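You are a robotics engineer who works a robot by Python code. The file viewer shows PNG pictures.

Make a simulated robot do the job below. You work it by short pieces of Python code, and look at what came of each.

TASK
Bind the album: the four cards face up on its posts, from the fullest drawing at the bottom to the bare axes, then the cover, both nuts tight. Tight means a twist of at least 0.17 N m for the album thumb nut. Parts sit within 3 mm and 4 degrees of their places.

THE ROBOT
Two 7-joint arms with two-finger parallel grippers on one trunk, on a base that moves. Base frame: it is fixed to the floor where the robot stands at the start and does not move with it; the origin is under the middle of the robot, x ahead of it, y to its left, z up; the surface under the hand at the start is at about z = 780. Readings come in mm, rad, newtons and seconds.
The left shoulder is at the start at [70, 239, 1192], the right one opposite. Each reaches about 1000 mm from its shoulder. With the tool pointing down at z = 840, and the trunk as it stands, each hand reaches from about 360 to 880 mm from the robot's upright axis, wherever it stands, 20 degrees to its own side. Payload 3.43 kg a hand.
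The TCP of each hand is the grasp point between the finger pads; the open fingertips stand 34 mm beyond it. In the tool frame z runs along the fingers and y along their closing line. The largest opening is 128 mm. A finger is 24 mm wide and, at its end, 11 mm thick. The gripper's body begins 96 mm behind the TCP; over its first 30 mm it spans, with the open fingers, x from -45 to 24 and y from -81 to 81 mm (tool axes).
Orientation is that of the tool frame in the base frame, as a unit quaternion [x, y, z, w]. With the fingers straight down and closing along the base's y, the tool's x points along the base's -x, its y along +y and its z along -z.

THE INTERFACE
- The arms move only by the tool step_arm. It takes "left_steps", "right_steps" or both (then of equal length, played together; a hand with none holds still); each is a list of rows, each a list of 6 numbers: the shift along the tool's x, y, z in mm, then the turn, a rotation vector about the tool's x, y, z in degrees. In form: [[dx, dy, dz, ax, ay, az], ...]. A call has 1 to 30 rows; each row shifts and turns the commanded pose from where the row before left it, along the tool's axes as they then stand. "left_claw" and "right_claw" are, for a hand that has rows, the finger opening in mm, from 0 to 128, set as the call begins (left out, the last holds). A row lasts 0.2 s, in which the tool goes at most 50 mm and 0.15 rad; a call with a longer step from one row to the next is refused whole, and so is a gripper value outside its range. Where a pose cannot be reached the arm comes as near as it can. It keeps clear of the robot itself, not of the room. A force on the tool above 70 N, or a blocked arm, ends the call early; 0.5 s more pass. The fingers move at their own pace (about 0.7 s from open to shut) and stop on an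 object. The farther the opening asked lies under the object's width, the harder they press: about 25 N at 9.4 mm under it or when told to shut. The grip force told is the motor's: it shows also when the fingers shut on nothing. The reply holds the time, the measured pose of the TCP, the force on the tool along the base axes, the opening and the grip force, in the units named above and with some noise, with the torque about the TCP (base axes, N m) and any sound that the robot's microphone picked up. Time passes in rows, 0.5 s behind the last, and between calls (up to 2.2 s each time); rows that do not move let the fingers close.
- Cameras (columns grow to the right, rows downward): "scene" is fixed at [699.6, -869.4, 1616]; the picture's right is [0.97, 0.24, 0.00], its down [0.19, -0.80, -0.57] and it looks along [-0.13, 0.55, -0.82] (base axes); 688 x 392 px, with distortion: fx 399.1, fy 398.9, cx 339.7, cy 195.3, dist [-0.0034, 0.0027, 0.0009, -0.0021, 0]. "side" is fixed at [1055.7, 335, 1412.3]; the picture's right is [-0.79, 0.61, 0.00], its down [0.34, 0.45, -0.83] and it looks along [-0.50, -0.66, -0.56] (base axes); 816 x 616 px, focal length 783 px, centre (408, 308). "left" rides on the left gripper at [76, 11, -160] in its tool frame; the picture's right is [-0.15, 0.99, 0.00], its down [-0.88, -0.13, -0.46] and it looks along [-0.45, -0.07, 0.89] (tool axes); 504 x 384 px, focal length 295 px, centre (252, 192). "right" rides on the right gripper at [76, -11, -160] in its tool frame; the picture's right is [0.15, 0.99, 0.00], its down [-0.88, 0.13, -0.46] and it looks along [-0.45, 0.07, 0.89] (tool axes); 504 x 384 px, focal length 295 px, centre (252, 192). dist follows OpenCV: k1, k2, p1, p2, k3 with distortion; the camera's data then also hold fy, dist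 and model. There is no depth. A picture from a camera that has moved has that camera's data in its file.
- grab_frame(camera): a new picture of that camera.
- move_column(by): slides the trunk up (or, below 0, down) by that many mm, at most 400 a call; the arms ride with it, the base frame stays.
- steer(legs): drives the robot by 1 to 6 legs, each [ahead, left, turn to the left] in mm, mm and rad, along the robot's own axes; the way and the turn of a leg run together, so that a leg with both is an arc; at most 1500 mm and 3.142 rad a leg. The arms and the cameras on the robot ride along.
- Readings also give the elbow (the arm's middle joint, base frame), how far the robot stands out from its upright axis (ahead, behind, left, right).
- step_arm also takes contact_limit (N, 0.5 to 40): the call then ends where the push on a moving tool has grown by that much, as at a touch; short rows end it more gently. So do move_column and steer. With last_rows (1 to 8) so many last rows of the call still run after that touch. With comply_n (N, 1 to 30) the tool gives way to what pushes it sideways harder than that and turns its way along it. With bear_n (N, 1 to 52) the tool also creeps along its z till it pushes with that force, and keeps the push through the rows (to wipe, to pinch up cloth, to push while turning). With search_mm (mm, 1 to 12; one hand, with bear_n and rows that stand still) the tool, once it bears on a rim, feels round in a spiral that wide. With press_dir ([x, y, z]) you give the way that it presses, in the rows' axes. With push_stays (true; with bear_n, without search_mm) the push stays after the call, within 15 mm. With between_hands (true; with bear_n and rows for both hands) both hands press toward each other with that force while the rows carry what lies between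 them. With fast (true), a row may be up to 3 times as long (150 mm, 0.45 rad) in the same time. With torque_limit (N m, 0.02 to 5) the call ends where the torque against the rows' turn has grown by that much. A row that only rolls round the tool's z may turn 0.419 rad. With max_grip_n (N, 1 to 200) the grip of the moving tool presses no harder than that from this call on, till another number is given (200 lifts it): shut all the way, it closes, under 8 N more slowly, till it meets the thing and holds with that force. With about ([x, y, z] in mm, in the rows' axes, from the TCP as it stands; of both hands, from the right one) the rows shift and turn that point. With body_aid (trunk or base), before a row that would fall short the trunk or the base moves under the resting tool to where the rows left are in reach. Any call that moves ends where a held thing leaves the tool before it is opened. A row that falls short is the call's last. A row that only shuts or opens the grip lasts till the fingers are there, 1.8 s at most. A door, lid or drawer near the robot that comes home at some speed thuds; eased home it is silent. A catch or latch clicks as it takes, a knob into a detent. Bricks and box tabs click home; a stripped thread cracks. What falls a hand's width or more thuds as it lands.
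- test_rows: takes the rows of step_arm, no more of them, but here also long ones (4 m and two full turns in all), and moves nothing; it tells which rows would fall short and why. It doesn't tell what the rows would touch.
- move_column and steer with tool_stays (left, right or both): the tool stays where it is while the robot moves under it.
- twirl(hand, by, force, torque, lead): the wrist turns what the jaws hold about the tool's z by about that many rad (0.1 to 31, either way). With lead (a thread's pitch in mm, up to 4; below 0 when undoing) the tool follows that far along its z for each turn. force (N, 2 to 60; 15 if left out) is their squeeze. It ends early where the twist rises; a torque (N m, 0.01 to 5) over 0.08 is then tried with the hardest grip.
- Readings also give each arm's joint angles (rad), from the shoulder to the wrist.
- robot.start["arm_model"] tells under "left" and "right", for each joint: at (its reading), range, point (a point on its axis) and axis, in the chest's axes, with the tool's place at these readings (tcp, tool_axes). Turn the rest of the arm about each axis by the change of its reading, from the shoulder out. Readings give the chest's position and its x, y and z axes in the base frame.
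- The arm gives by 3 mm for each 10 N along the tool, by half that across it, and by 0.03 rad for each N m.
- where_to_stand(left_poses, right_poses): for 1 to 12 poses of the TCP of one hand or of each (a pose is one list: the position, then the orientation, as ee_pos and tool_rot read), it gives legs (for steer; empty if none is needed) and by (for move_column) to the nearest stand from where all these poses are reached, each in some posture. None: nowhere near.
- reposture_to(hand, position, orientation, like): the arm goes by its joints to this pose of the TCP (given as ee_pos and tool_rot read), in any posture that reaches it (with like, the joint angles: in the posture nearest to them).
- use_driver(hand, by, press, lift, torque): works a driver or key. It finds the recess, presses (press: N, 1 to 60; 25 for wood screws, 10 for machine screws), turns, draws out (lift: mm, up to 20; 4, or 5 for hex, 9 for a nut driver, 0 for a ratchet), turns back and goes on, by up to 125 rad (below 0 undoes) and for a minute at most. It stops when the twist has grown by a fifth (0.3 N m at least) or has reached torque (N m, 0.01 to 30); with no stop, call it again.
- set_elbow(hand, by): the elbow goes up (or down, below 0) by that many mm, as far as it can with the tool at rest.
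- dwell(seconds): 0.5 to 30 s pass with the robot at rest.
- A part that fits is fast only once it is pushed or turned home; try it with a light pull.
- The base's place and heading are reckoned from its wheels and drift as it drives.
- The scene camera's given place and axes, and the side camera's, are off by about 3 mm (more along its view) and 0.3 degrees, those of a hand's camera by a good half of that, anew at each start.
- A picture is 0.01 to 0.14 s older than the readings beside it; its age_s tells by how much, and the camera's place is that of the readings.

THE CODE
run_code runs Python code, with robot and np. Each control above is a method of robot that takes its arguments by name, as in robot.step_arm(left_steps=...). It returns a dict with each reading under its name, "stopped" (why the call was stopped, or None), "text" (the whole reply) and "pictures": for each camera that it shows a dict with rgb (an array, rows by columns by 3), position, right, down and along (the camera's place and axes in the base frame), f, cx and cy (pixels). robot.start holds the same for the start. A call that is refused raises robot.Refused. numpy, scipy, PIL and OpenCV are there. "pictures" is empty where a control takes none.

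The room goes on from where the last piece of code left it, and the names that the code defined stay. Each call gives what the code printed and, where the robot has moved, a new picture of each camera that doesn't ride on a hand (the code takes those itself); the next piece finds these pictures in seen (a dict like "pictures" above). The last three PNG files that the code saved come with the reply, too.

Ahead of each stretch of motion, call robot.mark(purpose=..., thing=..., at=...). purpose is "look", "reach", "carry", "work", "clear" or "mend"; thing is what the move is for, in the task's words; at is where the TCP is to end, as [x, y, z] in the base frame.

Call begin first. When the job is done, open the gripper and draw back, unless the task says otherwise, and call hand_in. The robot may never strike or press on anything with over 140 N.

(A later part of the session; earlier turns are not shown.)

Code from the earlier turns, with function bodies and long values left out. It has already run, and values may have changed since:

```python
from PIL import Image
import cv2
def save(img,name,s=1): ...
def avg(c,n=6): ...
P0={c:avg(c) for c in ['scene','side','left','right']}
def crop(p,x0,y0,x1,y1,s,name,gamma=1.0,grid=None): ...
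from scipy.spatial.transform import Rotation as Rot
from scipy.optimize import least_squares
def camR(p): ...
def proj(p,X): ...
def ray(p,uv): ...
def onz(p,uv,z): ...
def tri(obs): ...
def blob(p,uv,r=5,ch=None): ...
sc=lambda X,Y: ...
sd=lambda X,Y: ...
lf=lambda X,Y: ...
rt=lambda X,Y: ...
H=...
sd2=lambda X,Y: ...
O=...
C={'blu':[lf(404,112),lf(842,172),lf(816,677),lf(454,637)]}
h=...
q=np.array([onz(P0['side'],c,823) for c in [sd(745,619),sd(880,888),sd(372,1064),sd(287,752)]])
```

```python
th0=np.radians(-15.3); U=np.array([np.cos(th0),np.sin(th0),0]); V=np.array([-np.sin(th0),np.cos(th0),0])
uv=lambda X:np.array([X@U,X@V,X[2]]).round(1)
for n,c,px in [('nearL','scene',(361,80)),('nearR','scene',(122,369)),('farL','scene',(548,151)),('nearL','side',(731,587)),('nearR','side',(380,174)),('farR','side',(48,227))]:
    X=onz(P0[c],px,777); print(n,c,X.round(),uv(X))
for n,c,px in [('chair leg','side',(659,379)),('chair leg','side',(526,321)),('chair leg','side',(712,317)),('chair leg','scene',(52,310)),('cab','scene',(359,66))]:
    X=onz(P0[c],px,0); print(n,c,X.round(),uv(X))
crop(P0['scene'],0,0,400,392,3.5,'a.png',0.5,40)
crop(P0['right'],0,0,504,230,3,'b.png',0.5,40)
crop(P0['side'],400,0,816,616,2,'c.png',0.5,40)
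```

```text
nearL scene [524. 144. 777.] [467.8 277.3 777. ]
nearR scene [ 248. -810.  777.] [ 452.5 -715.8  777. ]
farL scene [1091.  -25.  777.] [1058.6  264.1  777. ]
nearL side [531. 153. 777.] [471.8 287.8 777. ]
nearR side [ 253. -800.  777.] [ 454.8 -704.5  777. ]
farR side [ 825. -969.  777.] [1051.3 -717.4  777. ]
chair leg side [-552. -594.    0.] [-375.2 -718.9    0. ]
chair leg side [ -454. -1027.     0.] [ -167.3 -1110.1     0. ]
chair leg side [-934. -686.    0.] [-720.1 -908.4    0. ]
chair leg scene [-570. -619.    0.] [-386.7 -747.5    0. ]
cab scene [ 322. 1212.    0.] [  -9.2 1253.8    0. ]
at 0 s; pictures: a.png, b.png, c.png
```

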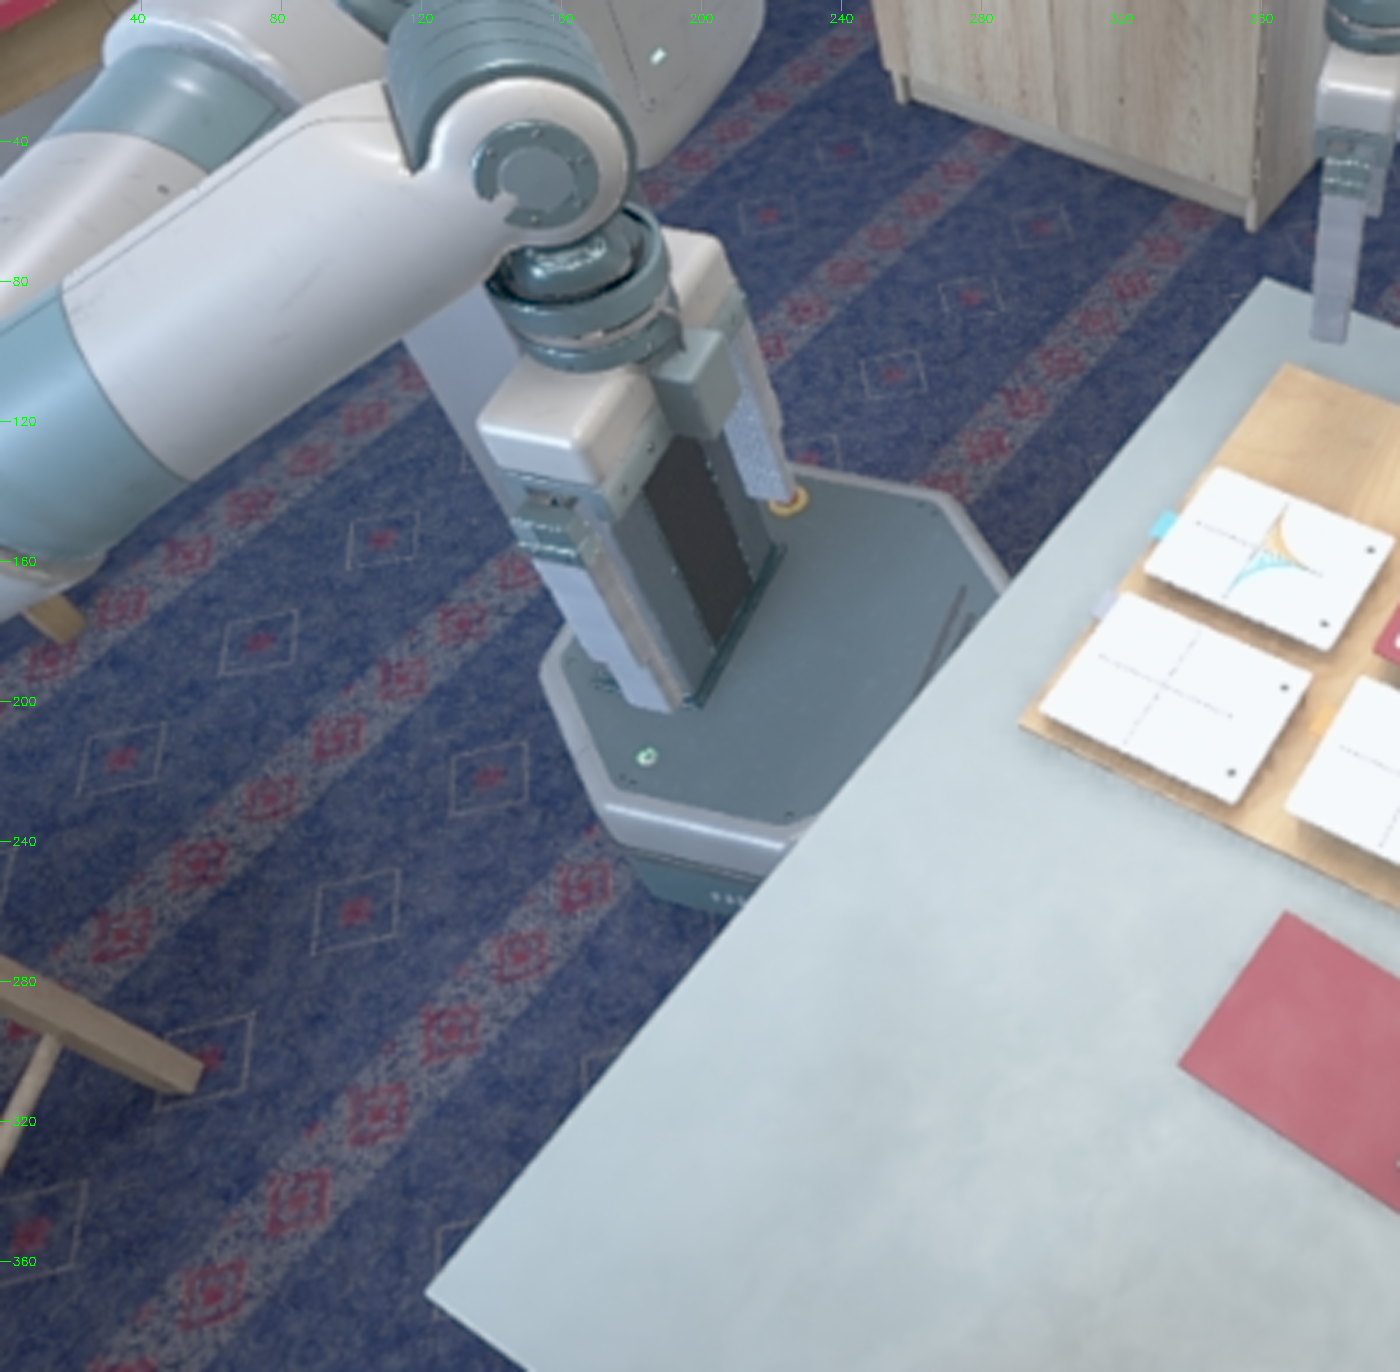

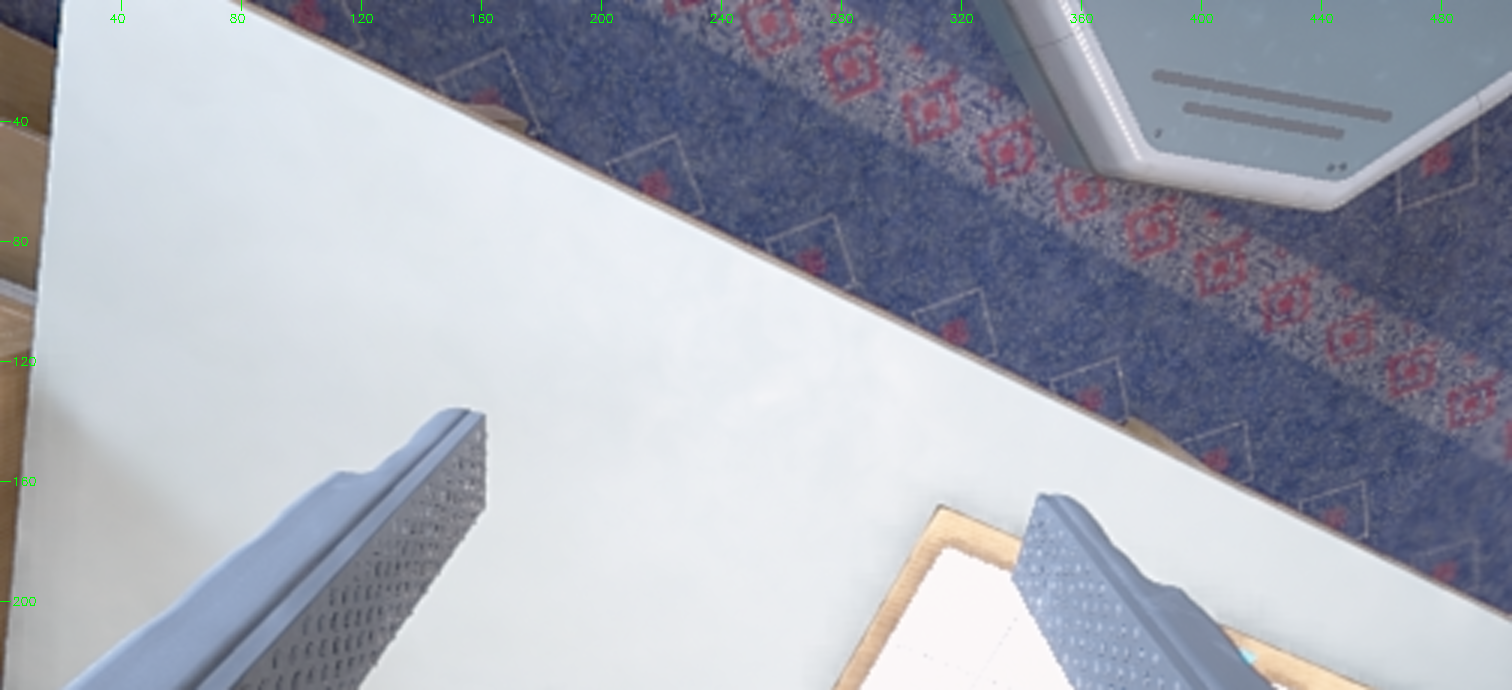

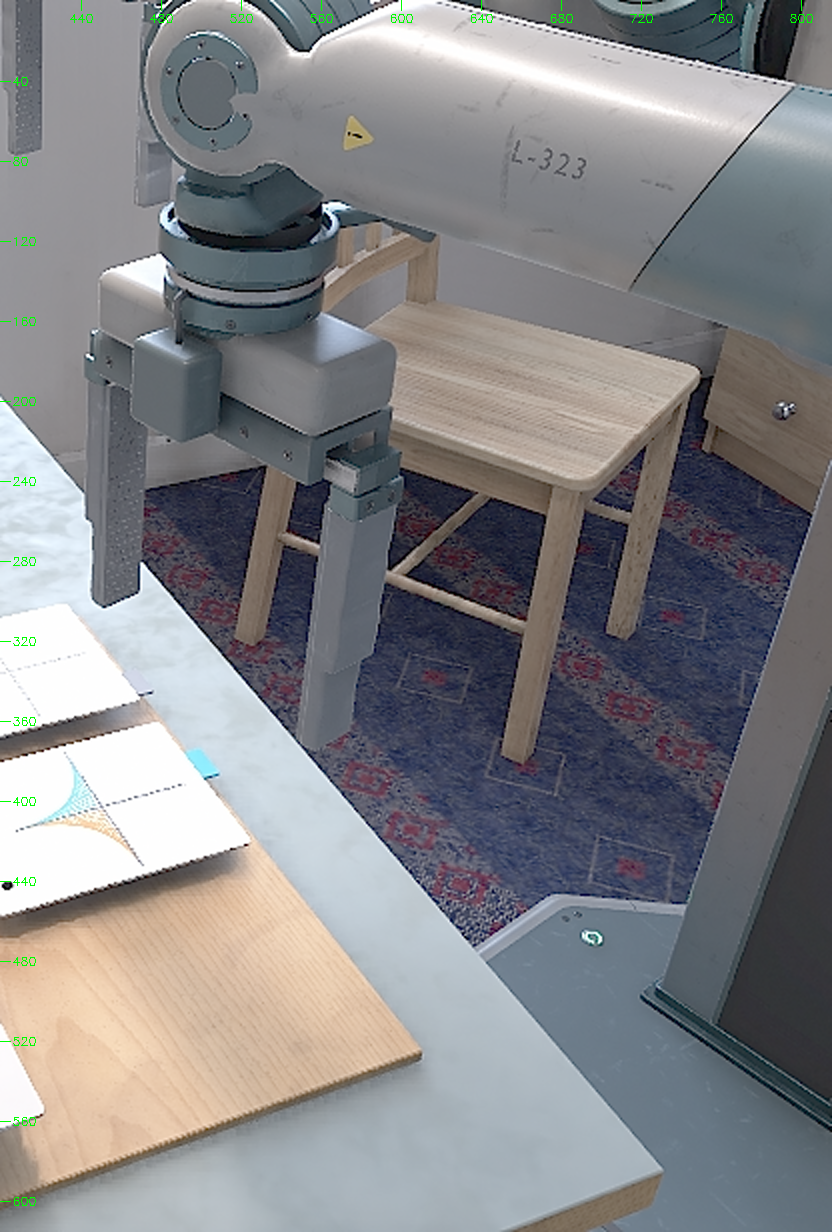

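```python
from scipy.ndimage import map_coordinates, gaussian_filter1d
def adj(p,d):
    q=dict(p); R=camR(p); R2=R@Rot.from_rotvec(np.radians(d[3:6])).as_matrix()
    q['position']=p['position']+R@d[:3]; q['right'],q['down'],q['along']=R2.T; return q
def cpts(pose,ab):
    x,y,z,t=pose; t=np.radians(t); ab=np.atleast_2d(ab)
    return np.c_[x+ab[:,0]*np.cos(t)-ab[:,1]*np.sin(t),y+ab[:,0]*np.sin(t)+ab[:,1]*np.cos(t),np.full(len(ab),z)+(ab[:,2] if ab.shape[1]>2 else 0)]
def samp(g,pts): return map_coordinates(g,[pts[...,1],pts[...,0]],order=1,mode='nearest')
def edgefind(g,a,b,inside,n=20,rng=4,sign=1,minc=8):
    a=np.array(a,float);b=np.array(b,float);t=(b-a)/np.linalg.norm(b-a);nn=np.array([-t[1],t[0]])
    if (np.array(inside)-a)@nn>0: nn=-nn
    out=[]; s=np.arange(-rng,rng+.01,0.1)
    for f in np.linspace(0,1,n):
        c=a+(b-a)*f
        if not(3<c[0]<g.shape[1]-4 and 3<c[1]<g.shape[0]-4): continue
        pr=np.mean([samp(g,c+t*k+s[:,None]*nn) for k in (-2,-1,0,1,2)],0)
        d=-sign*gaussian_filter1d(pr,6,order=1,mode='nearest')*10
        i=np.argmax(d)
        if d[i]>minc and 2<i<len(s)-3: out.append(c+s[i]*nn)
    return np.array(out).reshape(-1,2)
def lined(a,b,pts):
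    t=(b-a)/np.linalg.norm(b-a); return (pts-a)@np.array([-t[1],t[0]])
names=['pink','cov','or','blu','ax','back']
cams=['scene','side','left','right']
def edges(dim):
    W,L,e=dim
    return {'L':[(e-L,W/2),(e,W/2)],'R':[(e-L,-W/2),(e,-W/2)],'far':[(e,-W/2),(e,W/2)],'near':[(e-L,-W/2),(e-L,W/2)]}
def unpack(x):
    D={c:x[6*i:6*i+6] for i,c in enumerate(cams)}
    pose={n:x[24+4*i:28+4*i] for i,n in enumerate(names)}
    dims={n:x[48:51] for n in names}; dims['cov']=x[51:54]; dims['back']=x[54:57]
    return D,pose,dims
x0=np.r_[np.zeros(24),[883.7,-119.3,823,-15.3],[846,-260,824,-15.3],[807.7,-399,823,-15.3],[664,-209.5,803,-15.3],[627,-349,803,-15.3],[782.5,-577,780,-20.3],120,155,15,126,160,17,126,160,16,21]
E=[]
def res(x):
    D,pose,dims=unpack(x); Q={c:adj(P0[c],D[c]) for c in cams}; r=[]
    for c in cams:
        k=1 if c in('scene','side') else 0.6
        r+=list(D[c]/(k*np.array([2,2,3.5,.2,.2,.2])))
    for k,o in H.items():
        X=cpts(pose[k[:-1]],[(0,40 if k[-1]=='L' else -40)])
        for c in o: r+=list((proj(Q[c],X)[0]-o[c])/(0.5 if k[:3]=='cov' else 0.25))
    for k in ['postLtop','postRtop','postLbot','postRbot']:
        X=cpts(pose['back'],[(0,40 if k[4]=='L' else -40,x[57] if k.endswith('top') else 0)])
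        for c in O[k]: r+=list((proj(Q[c],X)[0]-O[k][c])/0.5)
    for c,n,e,pts in E:
        a,b=proj(Q[c],cpts(pose[n],edges(dims[n])[e])); r+=list(lined(a,b,pts)/1.2)
    r+=list((x[48:]-x0[48:])/5)
    r+=[(pose['pink'][2]-pose['or'][2])/0.1,(pose['blu'][2]-pose['ax'][2])/0.1]
    return np.array(r)
s=least_squares(res,x0,loss='soft_l1'); x=s.x
for it in range(2):
    D,pose,dims=unpack(x); Q={c:adj(P0[c],D[c]) for c in cams}; E=[]
    for c in cams:
        for n in names:
            im=P0[c]['rgb']
            g=im.mean(2) if n not in('cov','back') else (im[:,:,0]+im[:,:,2]-2*im[:,:,1])
            for e,ab in edges(dims[n]).items():
                if c=='left' and (n,e) not in [('blu','L'),('blu','R'),('blu','far'),('blu','near'),('ax','L'),('ax','far'),('pink','near')]: continue
                if c=='right' and (n,e) not in [('ax','R'),('ax','far')]: continue
                if c=='side' and n=='back' and e in('L','near'): continue
                ab=np.array(ab); ab=np.array([ab[0]*.92+ab[1]*.08,ab[0]*.08+ab[1]*.92])
                a,b=proj(Q[c],cpts(pose[n],ab)); ins=proj(Q[c],cpts(pose[n],[(-60,0)]))[0]
                pts=edgefind(g,a,b,ins,rng=3)
                if len(pts)>5: E.append((c,n,e,pts))
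    s=least_squares(res,x,loss='soft_l1',f_scale=1); x=s.x
D,pose,dims=unpack(x); Q={c:adj(P0[c],D[c]) for c in cams}
np.set_printoptions(suppress=True,precision=2,linewidth=150)
print(D);print(pose);print(x[48:])
for c,n,e,pts in E:
    # edge offsets in mm
    Xs=np.array([onz(Q[c],p,pose[n][2]) for p in pts]); t=np.radians(pose[n][3]); d=Xs[:,:2]-pose[n][:2]
    val=d@np.array([np.cos(t),np.sin(t)]) if e in('far','near') else d@np.array([-np.sin(t),np.cos(t)])
    print(c,n,e,len(pts),np.median(val).round(2),val.std().round(2))
```

```text
{'scene': array([ 1.36, -0.43, -1.01,  0.08,  0.35, -0.13]), 'side': array([-2.4 , -1.69, -0.04,  0.11, -0.05,  0.06]), 'left': array([ 0.31, -0.3 ,  0.74,  0.04,  0.08,  0.01]), 'right': array([ 0.15, -0.67, -0.11,  0.08,  0.02, -0.03])}
{'pink': array([ 888.51, -119.55,  831.01,  -15.29]), 'cov': array([ 850.49, -259.21,  832.06,  -15.28]), 'or': array([ 812.28, -398.7 ,  831.04,  -15.34]), 'blu': array([ 667.8 , -208.78,  807.48,  -15.26]), 'ax': array([ 629.62, -348.62,  807.49,  -15.3 ]), 'back': array([ 787.01, -575.98,  786.45,  -20.36])}
[120.65 155.18  12.8  126.46 160.69  15.55 124.84 159.71  15.32  21.24]
scene pink L 20 60.9 0.21
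scene pink R 20 -61.67 0.18
scene pink far 20 13.07 0.16
scene pink near 20 -142.38 0.14
scene cov L 20 64.22 0.24
scene cov R 20 -64.05 0.21
scene cov far 20 15.79 0.1
scene cov near 20 -144.84 0.12
scene or L 20 60.88 0.12
scene or R 20 -60.57 0.15
scene or far 20 13.04 0.14
scene or near 20 -142.4 0.17
scene blu L 20 60.31 0.18
scene blu R 20 -61.27 0.13
scene blu far 20 13.1 0.1
scene blu near 20 -142.69 0.23
scene ax L 20 60.92 0.18
scene ax R 20 -60.58 0.2
scene ax far 20 13.08 0.15
scene ax near 20 -142.67 0.16
scene back L 20 62.18 0.15
scene back R 20 -62.82 0.1
scene back far 20 15.03 0.09
scene back near 20 -144.4 0.01
side pink L 20 60.21 0.11
side pink R 20 -60.14 0.06
side pink far 20 12.63 0.04
side pink near 20 -142.26 0.09
side cov L 20 63.07 0.14
side cov R 20 -62.87 0.09
side cov far 20 15.49 0.04
side cov near 20 -145.21 0.07
side or L 20 60.34 0.39
side or R 20 -60.5 0.17
side or far 20 12.73 0.08
side or near 20 -142.4 0.12
side blu L 20 60.24 0.17
side blu R 20 -60.32 0.12
side blu far 20 12.91 0.11
side blu near 20 -142.39 0.12
side ax L 20 60.7 0.2
side ax R 20 -60.08 0.13
side ax far 20 12.96 0.08
side ax near 20 -142.57 0.39
side back R 19 -61.87 0.2
side back far 20 15.46 0.09
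left pink near 20 -142.34 0.26
left blu L 20 60.17 0.16
left blu R 20 -59.99 0.11
left blu far 20 12.58 1.02
left blu near 20 -142.36 0.08
left ax L 20 60.31 0.12
left ax far 20 12.84 0.14
right ax R 20 -60.32 0.21
right ax far 20 13.16 1.24
at 0 s; pictures: none, as the robot has not moved
```

```python
POSE0=dict(pose); Q0=dict(Q); D0=dict(D)
R0=Rot.from_quat([0,1,0,0])
def Rz(d): return Rot.from_euler('z',d,degrees=True)
def down(yaw): return Rz(yaw)*R0
def pl(p,R): return list(map(float,p))+list(map(float,R.as_quat()))
work=[pl(cpts(pose['pink'],[(-10,0,30)])[0],down(-15.3)),pl(cpts(pose['ax'],[(-30,0,30)])[0],down(-15.3)),
      pl(cpts(pose['back'],[(25,-40,40)])[0],down(-20)),pl(cpts(pose['back'],[(25,40,40)])[0],down(-20))]
hold=[pl(cpts(pose['back'],[(-150,0,40)])[0],down(-20))]
r=robot.where_to_stand(left_poses=work,right_poses=hold); print(r['text'])
r=robot.where_to_stand(left_poses=work); print(r['text'])
r=robot.where_to_stand(right_poses=work); print(r['text'])
r=robot.where_to_stand(right_poses=work,left_poses=hold); print(r['text'])
s3=lambda X,Y:(190+X/6-.5,440+Y/6-.5)
def loc(pose,X):
    t=np.radians(pose[3]); d=np.array(X)-pose[:3]; return np.array([d[0]*np.cos(t)+d[1]*np.sin(t),-d[0]*np.sin(t)+d[1]*np.cos(t),d[2]])
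for n,px in [('pink',s3(1043,871)),('pink',s3(575,1030)),('cov',s3(772,237)),('cov',s3(352,350))]:
    print(n,loc(pose[n],onz(Q['side'],px,789)))
crop(P0['left'],120,140,190,220,12,'a.png',0.6,10)
crop(P0['left'],330,115,410,195,12,'b.png',0.6,10)
print(robot.start['text'])
p=robot.start['pictures']; print(p.keys())
```

```text
legs: [[75.0, -450.0, 0.0], [0.0, 0.0, -0.262]]
by: -100.0
legs: [[75.0, -300.0, 0.0], [0.0, 0.0, -1.047]]
by: 0.0
legs: [[150.0, -75.0, 0.0], [0.0, 0.0, 0.262]]
by: -100.0
legs: None
by: None
pink [-91.39  38.73 -42.01]
pink [-16.72  38.52 -42.01]
cov [-91.03  39.68 -43.06]
cov [-15.52  37.47 -43.06]
t: 0.0
left_ee_pos: [626.1, -76.4, 1019.7]
left_tool_rot: [0.0, 1.0, 0.001, -0.001]
left_contact_force: [0.2, 0.3, 0.3]
left_wrist_torque: [0.0, 0.0, 0.03]
left_finger_gap: 127.9
left_gripper_force: 0.0
left_joint angles: [1.655, 0.072, -1.511, 1.358, 1.637, -1.649, 1.292]
left_elbow: [498.4, 235.9, 1229.1]
right_ee_pos: [364.6, -488.8, 1088.4]
right_tool_rot: [0.0, 1.0, 0.002, 0.0]
right_contact_force: [-0.9, -0.1, 0.2]
right_wrist_torque: [0.03, -0.01, 0.01]
right_finger_gap: 127.7
right_gripper_force: 0.1
right_joint angles: [0.684, 1.552, -0.234, 2.227, -1.299, 1.932, -2.428]
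right_elbow: [102.5, -667.3, 1198.9]
trunk travel left (down, up): [-672.0, 268.0]
robot x, y, heading: [1.9, -0.4, 0.004]
stands out: [674.0, 299.0, 309.0, 745.0]
chest position: [3.4, -3.2, 1192.0]
chest axes: [[1.0, 0.0, -0.0035], [0.0, 1.0, 0.0022], [0.0035, -0.0022, 1.0]]
dict_keys(['scene', 'right', 'left', 'side'])
at 0 s; pictures: scene, side, a.png, b.png
```

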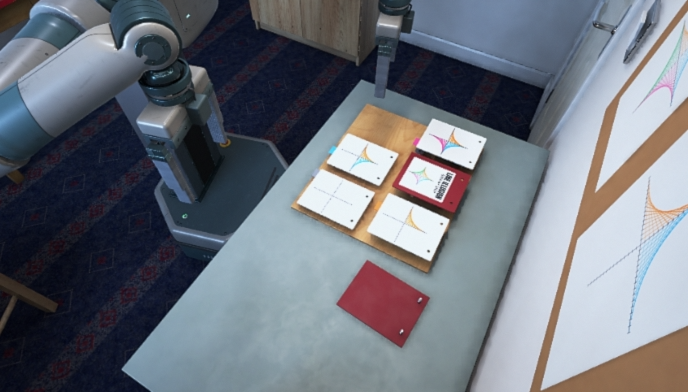

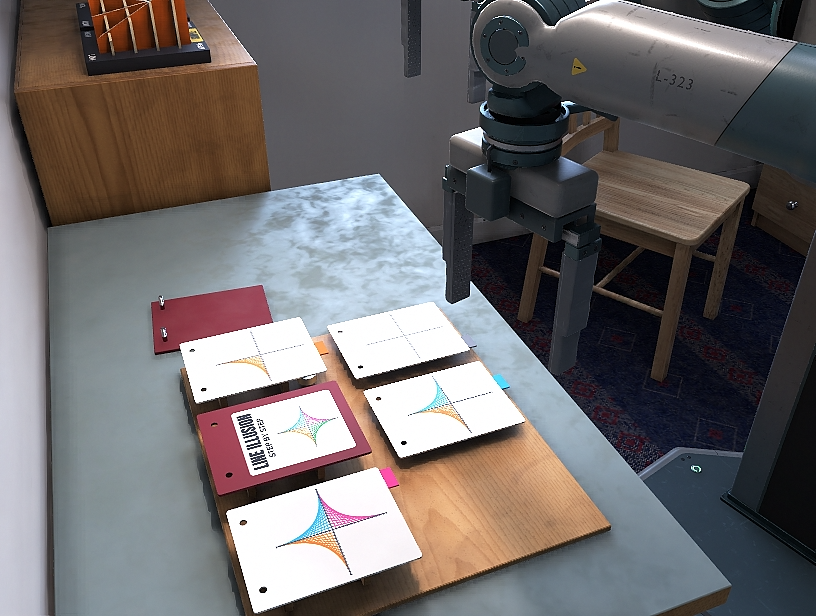

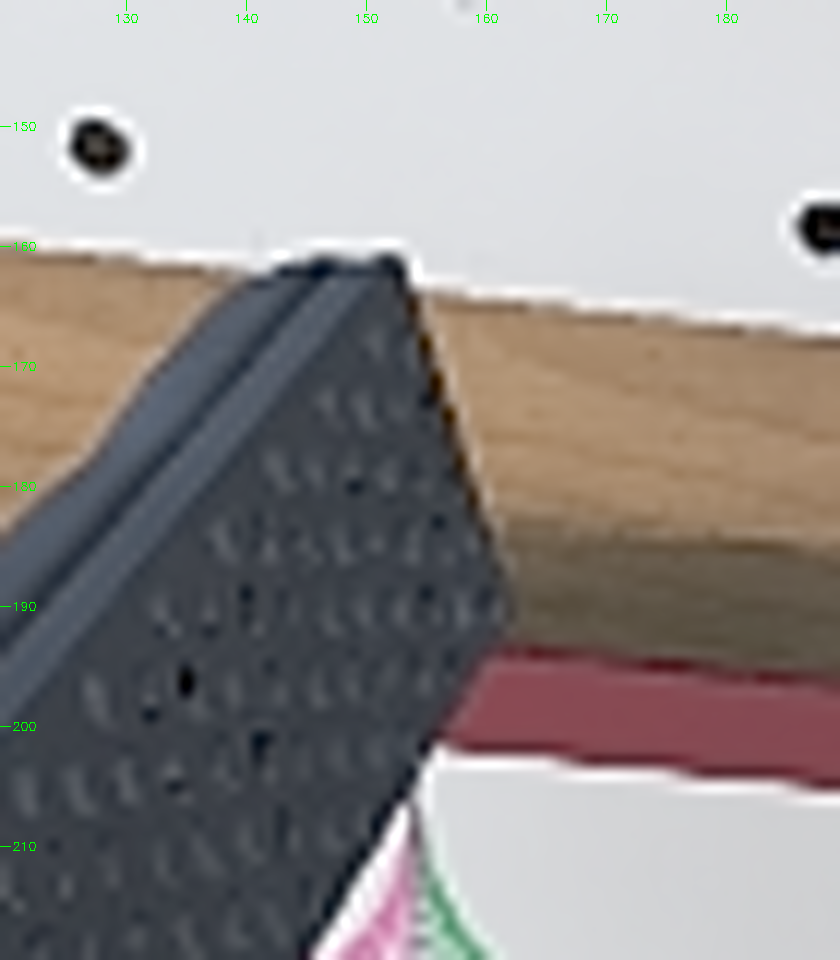

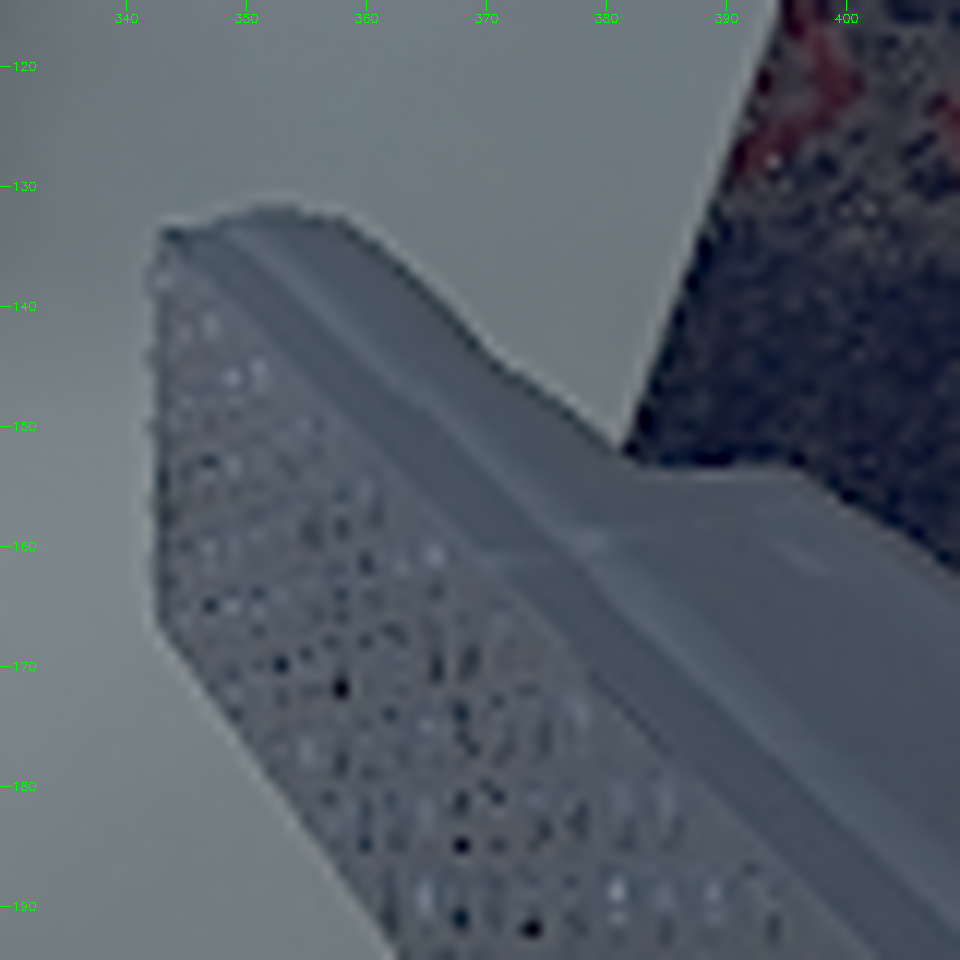

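```python
AM=robot.start['arm_model']
def fk(h,q):
    m=AM[h]; R=np.eye(3); t=np.zeros(3); pts=[]
    for i in range(7):
        ax=np.array(m['axis'][i]); ax=ax/np.linalg.norm(ax); p=np.array(m['point'][i]); pts.append(R@p+t)
        Ri=Rot.from_rotvec(ax*(q[i]-m['at'][i])).as_matrix()
        t=R@(p-Ri@p)+t; R=R@Ri
    return R@np.array(m['tcp'])+t, R@np.array(m['tool_axes']).T, np.array(pts)
def ik(h,pos,Rw,base,q0):
    Rb=Rz(base[3]).as_matrix(); p=Rb.T@(np.array(pos)-base[:3]); Rt=Rb.T@Rw.as_matrix()
    lo,hi=np.array(AM[h]['range']).T
    def f(q):
        a,b,_=fk(h,q); return np.r_[a-p,300*Rot.from_matrix(b@Rt.T).as_rotvec(),0.5*(q-q0)]
    s=least_squares(f,np.clip(q0,lo+.01,hi-.01),bounds=(lo,hi)); return s.x,np.linalg.norm(s.fun[:6]),Rb@fk(h,s.x)[2][3]+base[:3]
for b in [(75,-450,1192,-15.3),(60,-430,1192,-15.3)]:
    b=np.array(b,float); print(b,uv(b[:3]))
    for w in [pl([626,-76,1020],down(0))]+work:
        print(ik('left',w[:3],Rot.from_quat(w[3:]),b,np.array(AM['left']['at'])))
    print(ik('right',hold[0][:3],Rot.from_quat(hold[0][3:]),b,np.array(AM['right']['at'])))
st=robot.start
Rt=Rot.from_quat(st['left_tool_rot']); pt=np.array(st['left_ee_pos']); print(st['left_tool_rot'],pt)
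p=st['pictures']['left']
np.set_printoptions(precision=4)
print(Rt.inv().apply(p['position']-pt), (Rt.inv().as_matrix()@camR(p)).T)
tips=np.array([[12,-64,34],[-12,-64,34],[12,64,34],[-12,64,34.]])
print(proj(p,Rt.apply(tips)+pt))
for i in range(5):
    q=robot.grab_frame(camera='left')['pictures']['left']; print(q['position'],q['along'],q['right'])
```

```text
[  75.  -450.  1192.   -15.3] [ 191.1 -414.3 1192. ]
(array([ 1.67,  1.47, -1.49,  2.06,  1.66, -1.73,  0.86]), np.float64(0.001583072698443261), array([ 385.05,  154.9 , 1201.17]))
(array([ 1.43,  0.9 , -1.59,  1.07,  1.55, -1.41,  0.17]), np.float64(0.0017458748870108763), array([ 563.95,   -5.59, 1149.93]))
(array([ 1.38,  0.89, -1.69,  2.15,  1.32, -1.42,  1.29]), np.float64(0.0015291951393227902), array([ 564.05,   -9.7 , 1132.32]))
(array([ 1.4 ,  0.08, -1.64,  0.88,  1.5 , -1.41,  0.73]), np.float64(0.0019177399092042446), array([ 611.07, -345.35, 1120.1 ]))
(array([ 1.41,  0.23, -1.64,  0.97,  1.5 , -1.4 ,  0.67]), np.float64(0.0015029908691824802), array([ 623.58, -281.62, 1121.77]))
(array([ 0.99,  0.02, -1.1 ,  1.49, -2.22,  1.9 , -1.84]), np.float64(0.002217023416538164), array([ 436.42, -772.99,  972.33]))
[  60.  -430.  1192.   -15.3] [ 171.3 -398.9 1192. ]
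(array([ 1.66,  1.41, -1.49,  2.04,  1.66, -1.72,  0.9 ]), np.float64(0.0015092597850864095), array([ 392.89,  163.27, 1203.22]))
(array([ 1.43,  0.84, -1.59,  1.  ,  1.56, -1.42,  0.16]), np.float64(0.0019226545082305453), array([ 562.46,   -8.94, 1147.92]))
(array([ 1.38,  0.83, -1.68,  2.09,  1.34, -1.42,  1.28]), np.float64(0.0014366750164902296), array([ 560.64,   -9.91, 1131.23]))
(array([ 1.4 , -0.02, -1.63,  0.67,  1.51, -1.41,  0.62]), np.float64(0.003730786839561353), array([ 582.31, -366.8 , 1119.44]))
(array([ 1.4 ,  0.14, -1.63,  0.8 ,  1.51, -1.4 ,  0.59]), np.float64(0.0024832844482699985), array([ 602.53, -298.69, 1120.75]))
(array([ 1.01,  0.04, -1.09,  1.45, -2.21,  1.88, -1.89]), np.float64(0.002255565886422273), array([ 422.84, -763.13,  978.51]))
[0.0, 1.0, 0.001, -0.001] [ 626.1  -76.4 1019.7]
[  74.9202    9.4202 -160.032 ] [[-0.145   0.9894  0.0016]
 [-0.88   -0.1283 -0.4573]
 [-0.4523 -0.0677  0.8893]]
[[160.9331 157.1891]
 [170.2038 187.6498]
 [346.3653 131.1287]
 [346.3526 164.2162]]
[ 551.5  -67.3 1179.9] [ 0.4505 -0.0659 -0.8903] [0.145  0.9894 0.0001]
[ 551.5  -67.3 1179.9] [ 0.4505 -0.0659 -0.8903] [0.145  0.9894 0.0001]
[ 551.5  -67.3 1179.9] [ 0.4505 -0.0659 -0.8903] [0.145  0.9894 0.0001]
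[ 551.5  -67.3 1179.9] [ 0.4505 -0.0659 -0.8903] [0.145  0.9894 0.0001]
[ 551.5  -67.3 1179.9] [ 0.4505 -0.0659 -0.8903] [0.145  0.9894 0.0001]
at 0 s; pictures: none, as the robot has not moved
```

```python
for i in range(3):
    r=robot.dwell(seconds=0.5); q=robot.grab_frame(camera='left')['pictures']['left']
    Rt=Rot.from_quat(r['left_tool_rot']); pt=np.array(r['left_ee_pos'])
    print(r['left_ee_pos'],r['left_tool_rot'],r['left_contact_force'],r['left_wrist_torque'],r['left_finger_gap'],q['position'],q['along'],Rt.inv().apply(q['position']-pt))
print(r['text'])
print(robot.start['pictures']['left']['position'])
q=robot.grab_frame(camera='right')['pictures']['right']
Rt=Rot.from_quat(r['right_tool_rot']); pt=np.array(r['right_ee_pos']);print(Rt.inv().apply(q['position']-pt),(Rt.inv().as_matrix()@camR(q)).T)
print(proj(q,Rt.apply(tips)+pt))
```

```text
[626.2, -76.8, 1019.6] [0.0, 1.0, 0.001, -0.001] [0.0, -0.4, 0.6] [-0.01, 0.02, -0.01] 127.9 [ 551.1  -67.2 1180.6] [ 0.4483 -0.0656 -0.8915] [  75.4218    9.9218 -160.83  ]
[626.1, -76.7, 1019.6] [0.0, 1.0, 0.001, -0.001] [-0.1, -0.2, -0.1] [-0.02, 0.0, -0.02] 127.9 [ 551.1  -67.2 1180.6] [ 0.4484 -0.0655 -0.8914] [  75.3218    9.8218 -160.8304]
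[626.1, -76.8, 1019.6] [0.0, 1.0, 0.001, -0.001] [-0.4, -0.4, 0.1] [-0.02, -0.01, -0.01] 127.9 [ 551.   -67.2 1180.7] [ 0.4484 -0.0656 -0.8914] [  75.422    9.922 -160.93 ]
t: 1.5
left_ee_pos: [626.1, -76.8, 1019.6]
left_tool_rot: [0.0, 1.0, 0.001, -0.001]
left_contact_force: [-0.4, -0.4, 0.1]
left_mean force: [0.01, 0.45, -0.23]
left_wrist_torque: [-0.02, -0.01, -0.01]
left_finger_gap: 127.9
left_gripper_force: 0.0
left_joint angles: [1.655, 0.072, -1.511, 1.356, 1.637, -1.651, 1.292]
left_elbow: [495.3, 238.4, 1228.0]
right_ee_pos: [364.8, -489.1, 1088.3]
right_tool_rot: [0.0, 1.0, 0.002, 0.0]
right_contact_force: [0.0, -0.1, 0.0]
right_mean force: [0.15, 0.59, -0.28]
right_wrist_torque: [0.0, -0.02, -0.01]
right_finger_gap: 127.7
right_gripper_force: 0.0
right_joint angles: [0.684, 1.552, -0.234, 2.225, -1.299, 1.932, -2.428]
right_elbow: [102.5, -667.3, 1198.9]
trunk travel left (down, up): [-672.0, 268.0]
robot x, y, heading: [1.9, -0.4, 0.004]
stands out: [675.0, 299.0, 308.0, 745.0]
chest position: [3.4, -3.2, 1192.0]
chest axes: [[1.0, 0.0, -0.0035], [0.0, 1.0, 0.0022], [0.0035, -0.0022, 1.0]]
[ 551.5  -67.3 1179.9]
[  75.2     -13.2623 -159.4543] [[ 0.1476  0.989   0.002 ]
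 [-0.881   0.1324 -0.4543]
 [-0.4496  0.0652  0.8909]]
[[163.1464 133.3339]
 [162.7053 166.3115]
 [348.2679 159.9914]
 [338.6218 190.3695]]
at 2 s; pictures: scene, side
```

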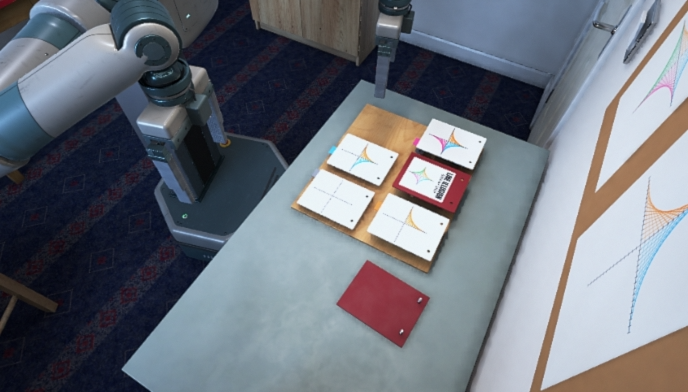

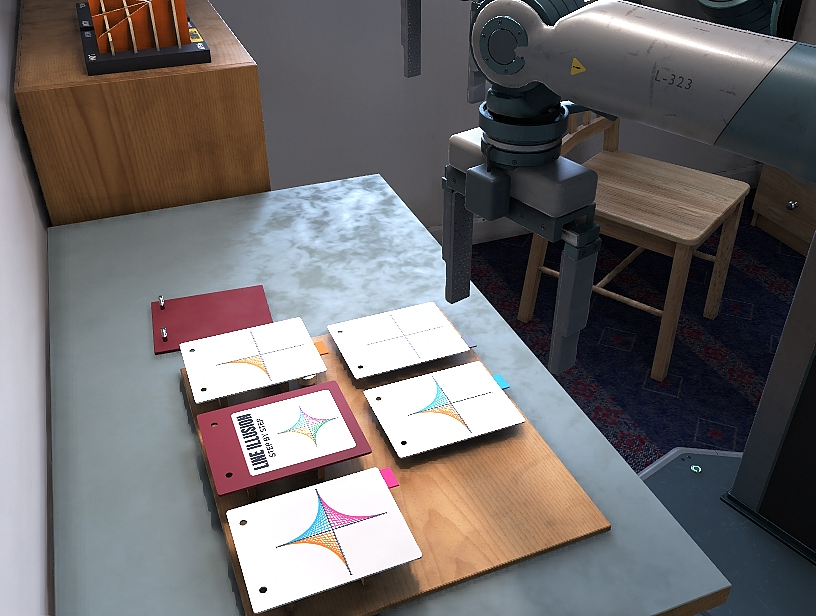

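```python
np.set_printoptions(precision=2)
def onplane(p,px,n,c):
    d=ray(p,px); return p['position']+d*(c-p['position']@n)/(d@n)
for v in (-730,-780,-850):
    print(v,[uv(onplane(Q['side'],px,V,v)) for px in [(258,62),(15,92),(270,188),(52,222)]])
    print('  right',[uv(onplane(Q['right'],px,V,v)) for px in [(0,10),(18,15),(0,41),(0,95),(0,118)]])
print('wall',[uv(onz(Q['side'],px,0)) for px in [(475,245),(530,233)]])
print('back wall',[uv(onz(Q['scene'],px,777)) for px in [(470,390),(550,160)]])
crop(P0['right'],0,0,100,250,5,'a.png',0.7,20)
crop(P0['side'],0,0,500,260,3,'b.png',0.7,40)
```

```text
-730 [array([ 664.4, -730. , 1013.2]), array([1045.6, -730. , 1010.8]), array([ 667.4, -730. ,  779.9]), array([1046.2, -730. ,  784.9])]
  right [array([ 512.7, -730. ,  786.7]), array([ 516.4, -730. ,  752.2]), array([ 552.9, -730. ,  784.1]), array([ 633.2, -730. ,  778.8]), array([ 672.1, -730. ,  776.3])]
-780 [array([ 654.3, -780. ,  998.2]), array([1049.9, -780. ,  995.6]), array([ 657.4, -780. ,  756.1]), array([1050.5, -780. ,  761.3])]
  right [array([ 528.5, -780. ,  715. ]), array([ 532.8, -780. ,  675.2]), array([ 575., -780.,  712.]), array([ 667.8, -780. ,  705.9]), array([ 712.8, -780. ,  702.9])]
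-850 [array([ 640.2, -850. ,  977.1]), array([1055.9, -850. ,  974.4]), array([ 643.5, -850. ,  722.7]), array([1056.5, -850. ,  728.2])]
  right [array([ 550.6, -850. ,  614.6]), array([ 555.8, -850. ,  567.3]), array([ 605.9, -850. ,  611. ]), array([ 716.3, -850. ,  603.8]), array([ 769.7, -850. ,  600.3])]
wall [array([ -233.4, -1614.2,     0. ]), array([ -463.7, -1617.7,     0. ])]
back wall [array([1068.5, -417.3,  777. ]), array([1078.5,  243.8,  777. ])]
at 2 s; pictures: a.png, b.png
```

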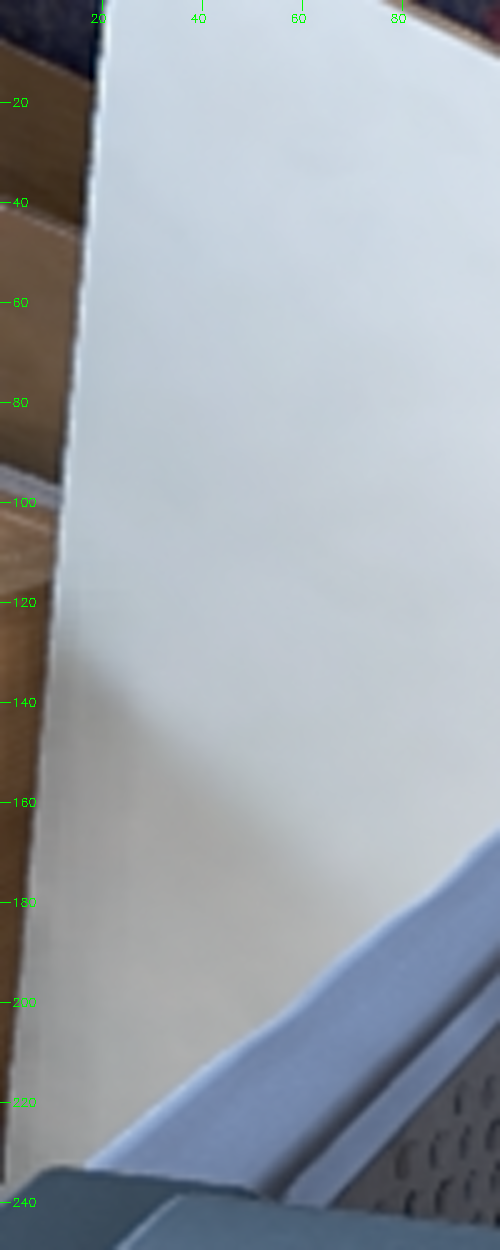

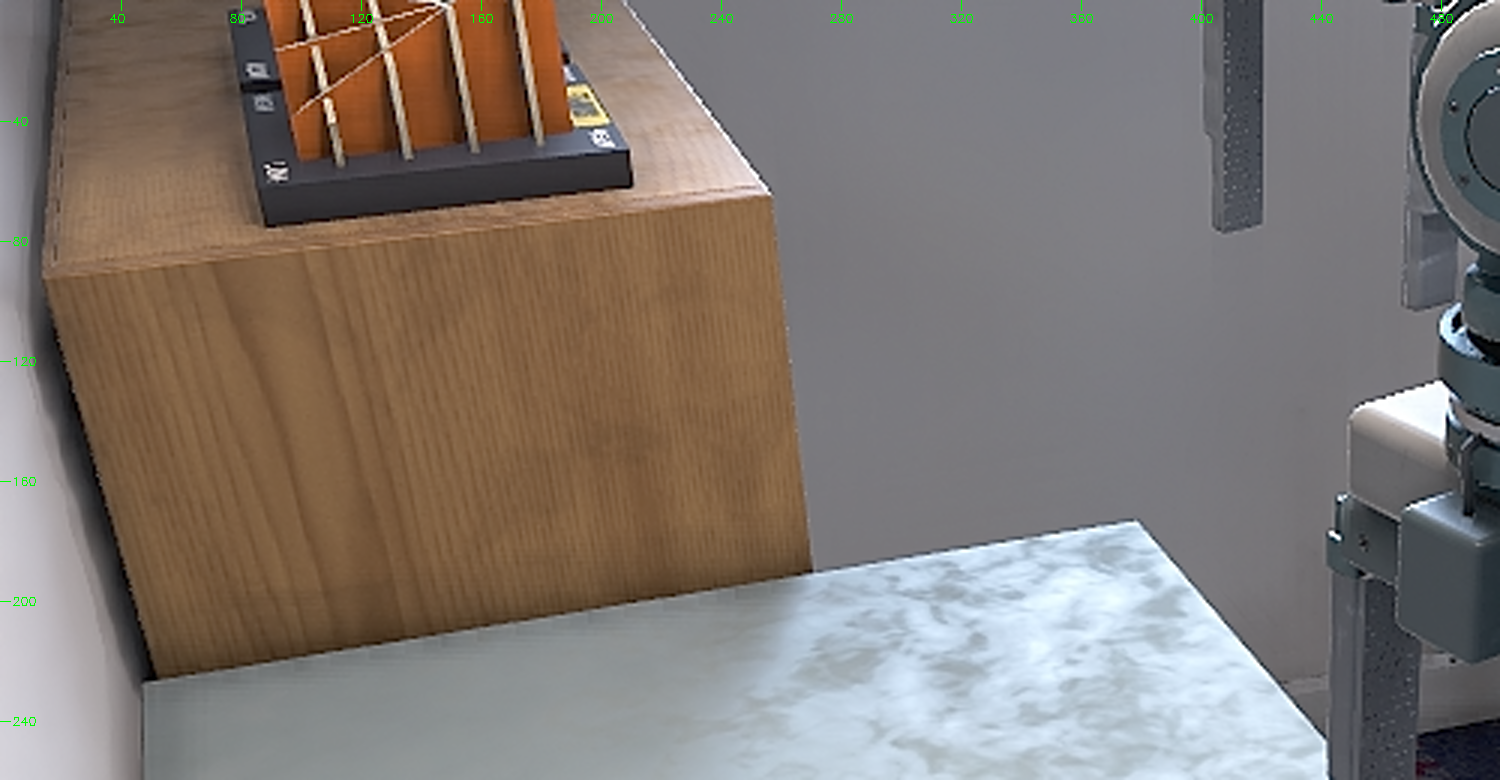

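```python
robot.mark(purpose='reach',thing='card with the fullest drawing',at=[626,-77,1020])
r=robot.steer(legs=[[131.7,-437.8,-0.271]],tool_stays='left')
print(r['text']); LAST=r
A1=avg('left',4); B1=avg('right',2)
print(A1['position'],A1['along'])
crop(A1,0,0,504,384,2,'a.png',0.8); crop(B1,0,0,504,384,2,'b.png',0.8)
```

```text
t: 11.4
left_ee_pos: [626.9, -67.3, 1021.2]
left_tool_rot: [-0.003, 1.0, 0.001, 0.001]
left_contact_force: [0.4, 0.3, -0.3]
left_wrist_torque: [-0.02, -0.02, -0.02]
left_finger_gap: 127.9
left_gripper_force: 0.0
left_joint angles: [1.597, 1.487, -1.403, 2.065, 1.663, -1.737, 0.859]
left_elbow: [381.0, 163.6, 1198.2]
right_ee_pos: [296.0, -1009.9, 1088.2]
right_tool_rot: [0.134, 0.991, 0.0, -0.001]
right_contact_force: [-0.3, -0.7, 0.3]
right_wrist_torque: [-0.01, 0.05, 0.0]
right_finger_gap: 127.7
right_gripper_force: 0.0
right_joint angles: [0.677, 1.548, -0.23, 2.218, -1.304, 1.934, -2.433]
right_elbow: [-3.7, -1113.7, 1196.5]
trunk travel left (down, up): [-671.0, 269.0]
robot x, y, heading: [72.1, -441.2, -0.268]
stands out: [488.0, 299.0, 737.0, 742.0]
chest position: [75.9, -442.1, 1190.9]
chest axes: [[0.9643, -0.2649, -0.0022], [0.2649, 0.9643, 0.0], [0.0021, -0.0006, 1.0]]
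[ 551.   -56.3 1182.2] [ 0.45 -0.06 -0.89]
at 11 s; pictures: scene, side, a.png, b.png
```

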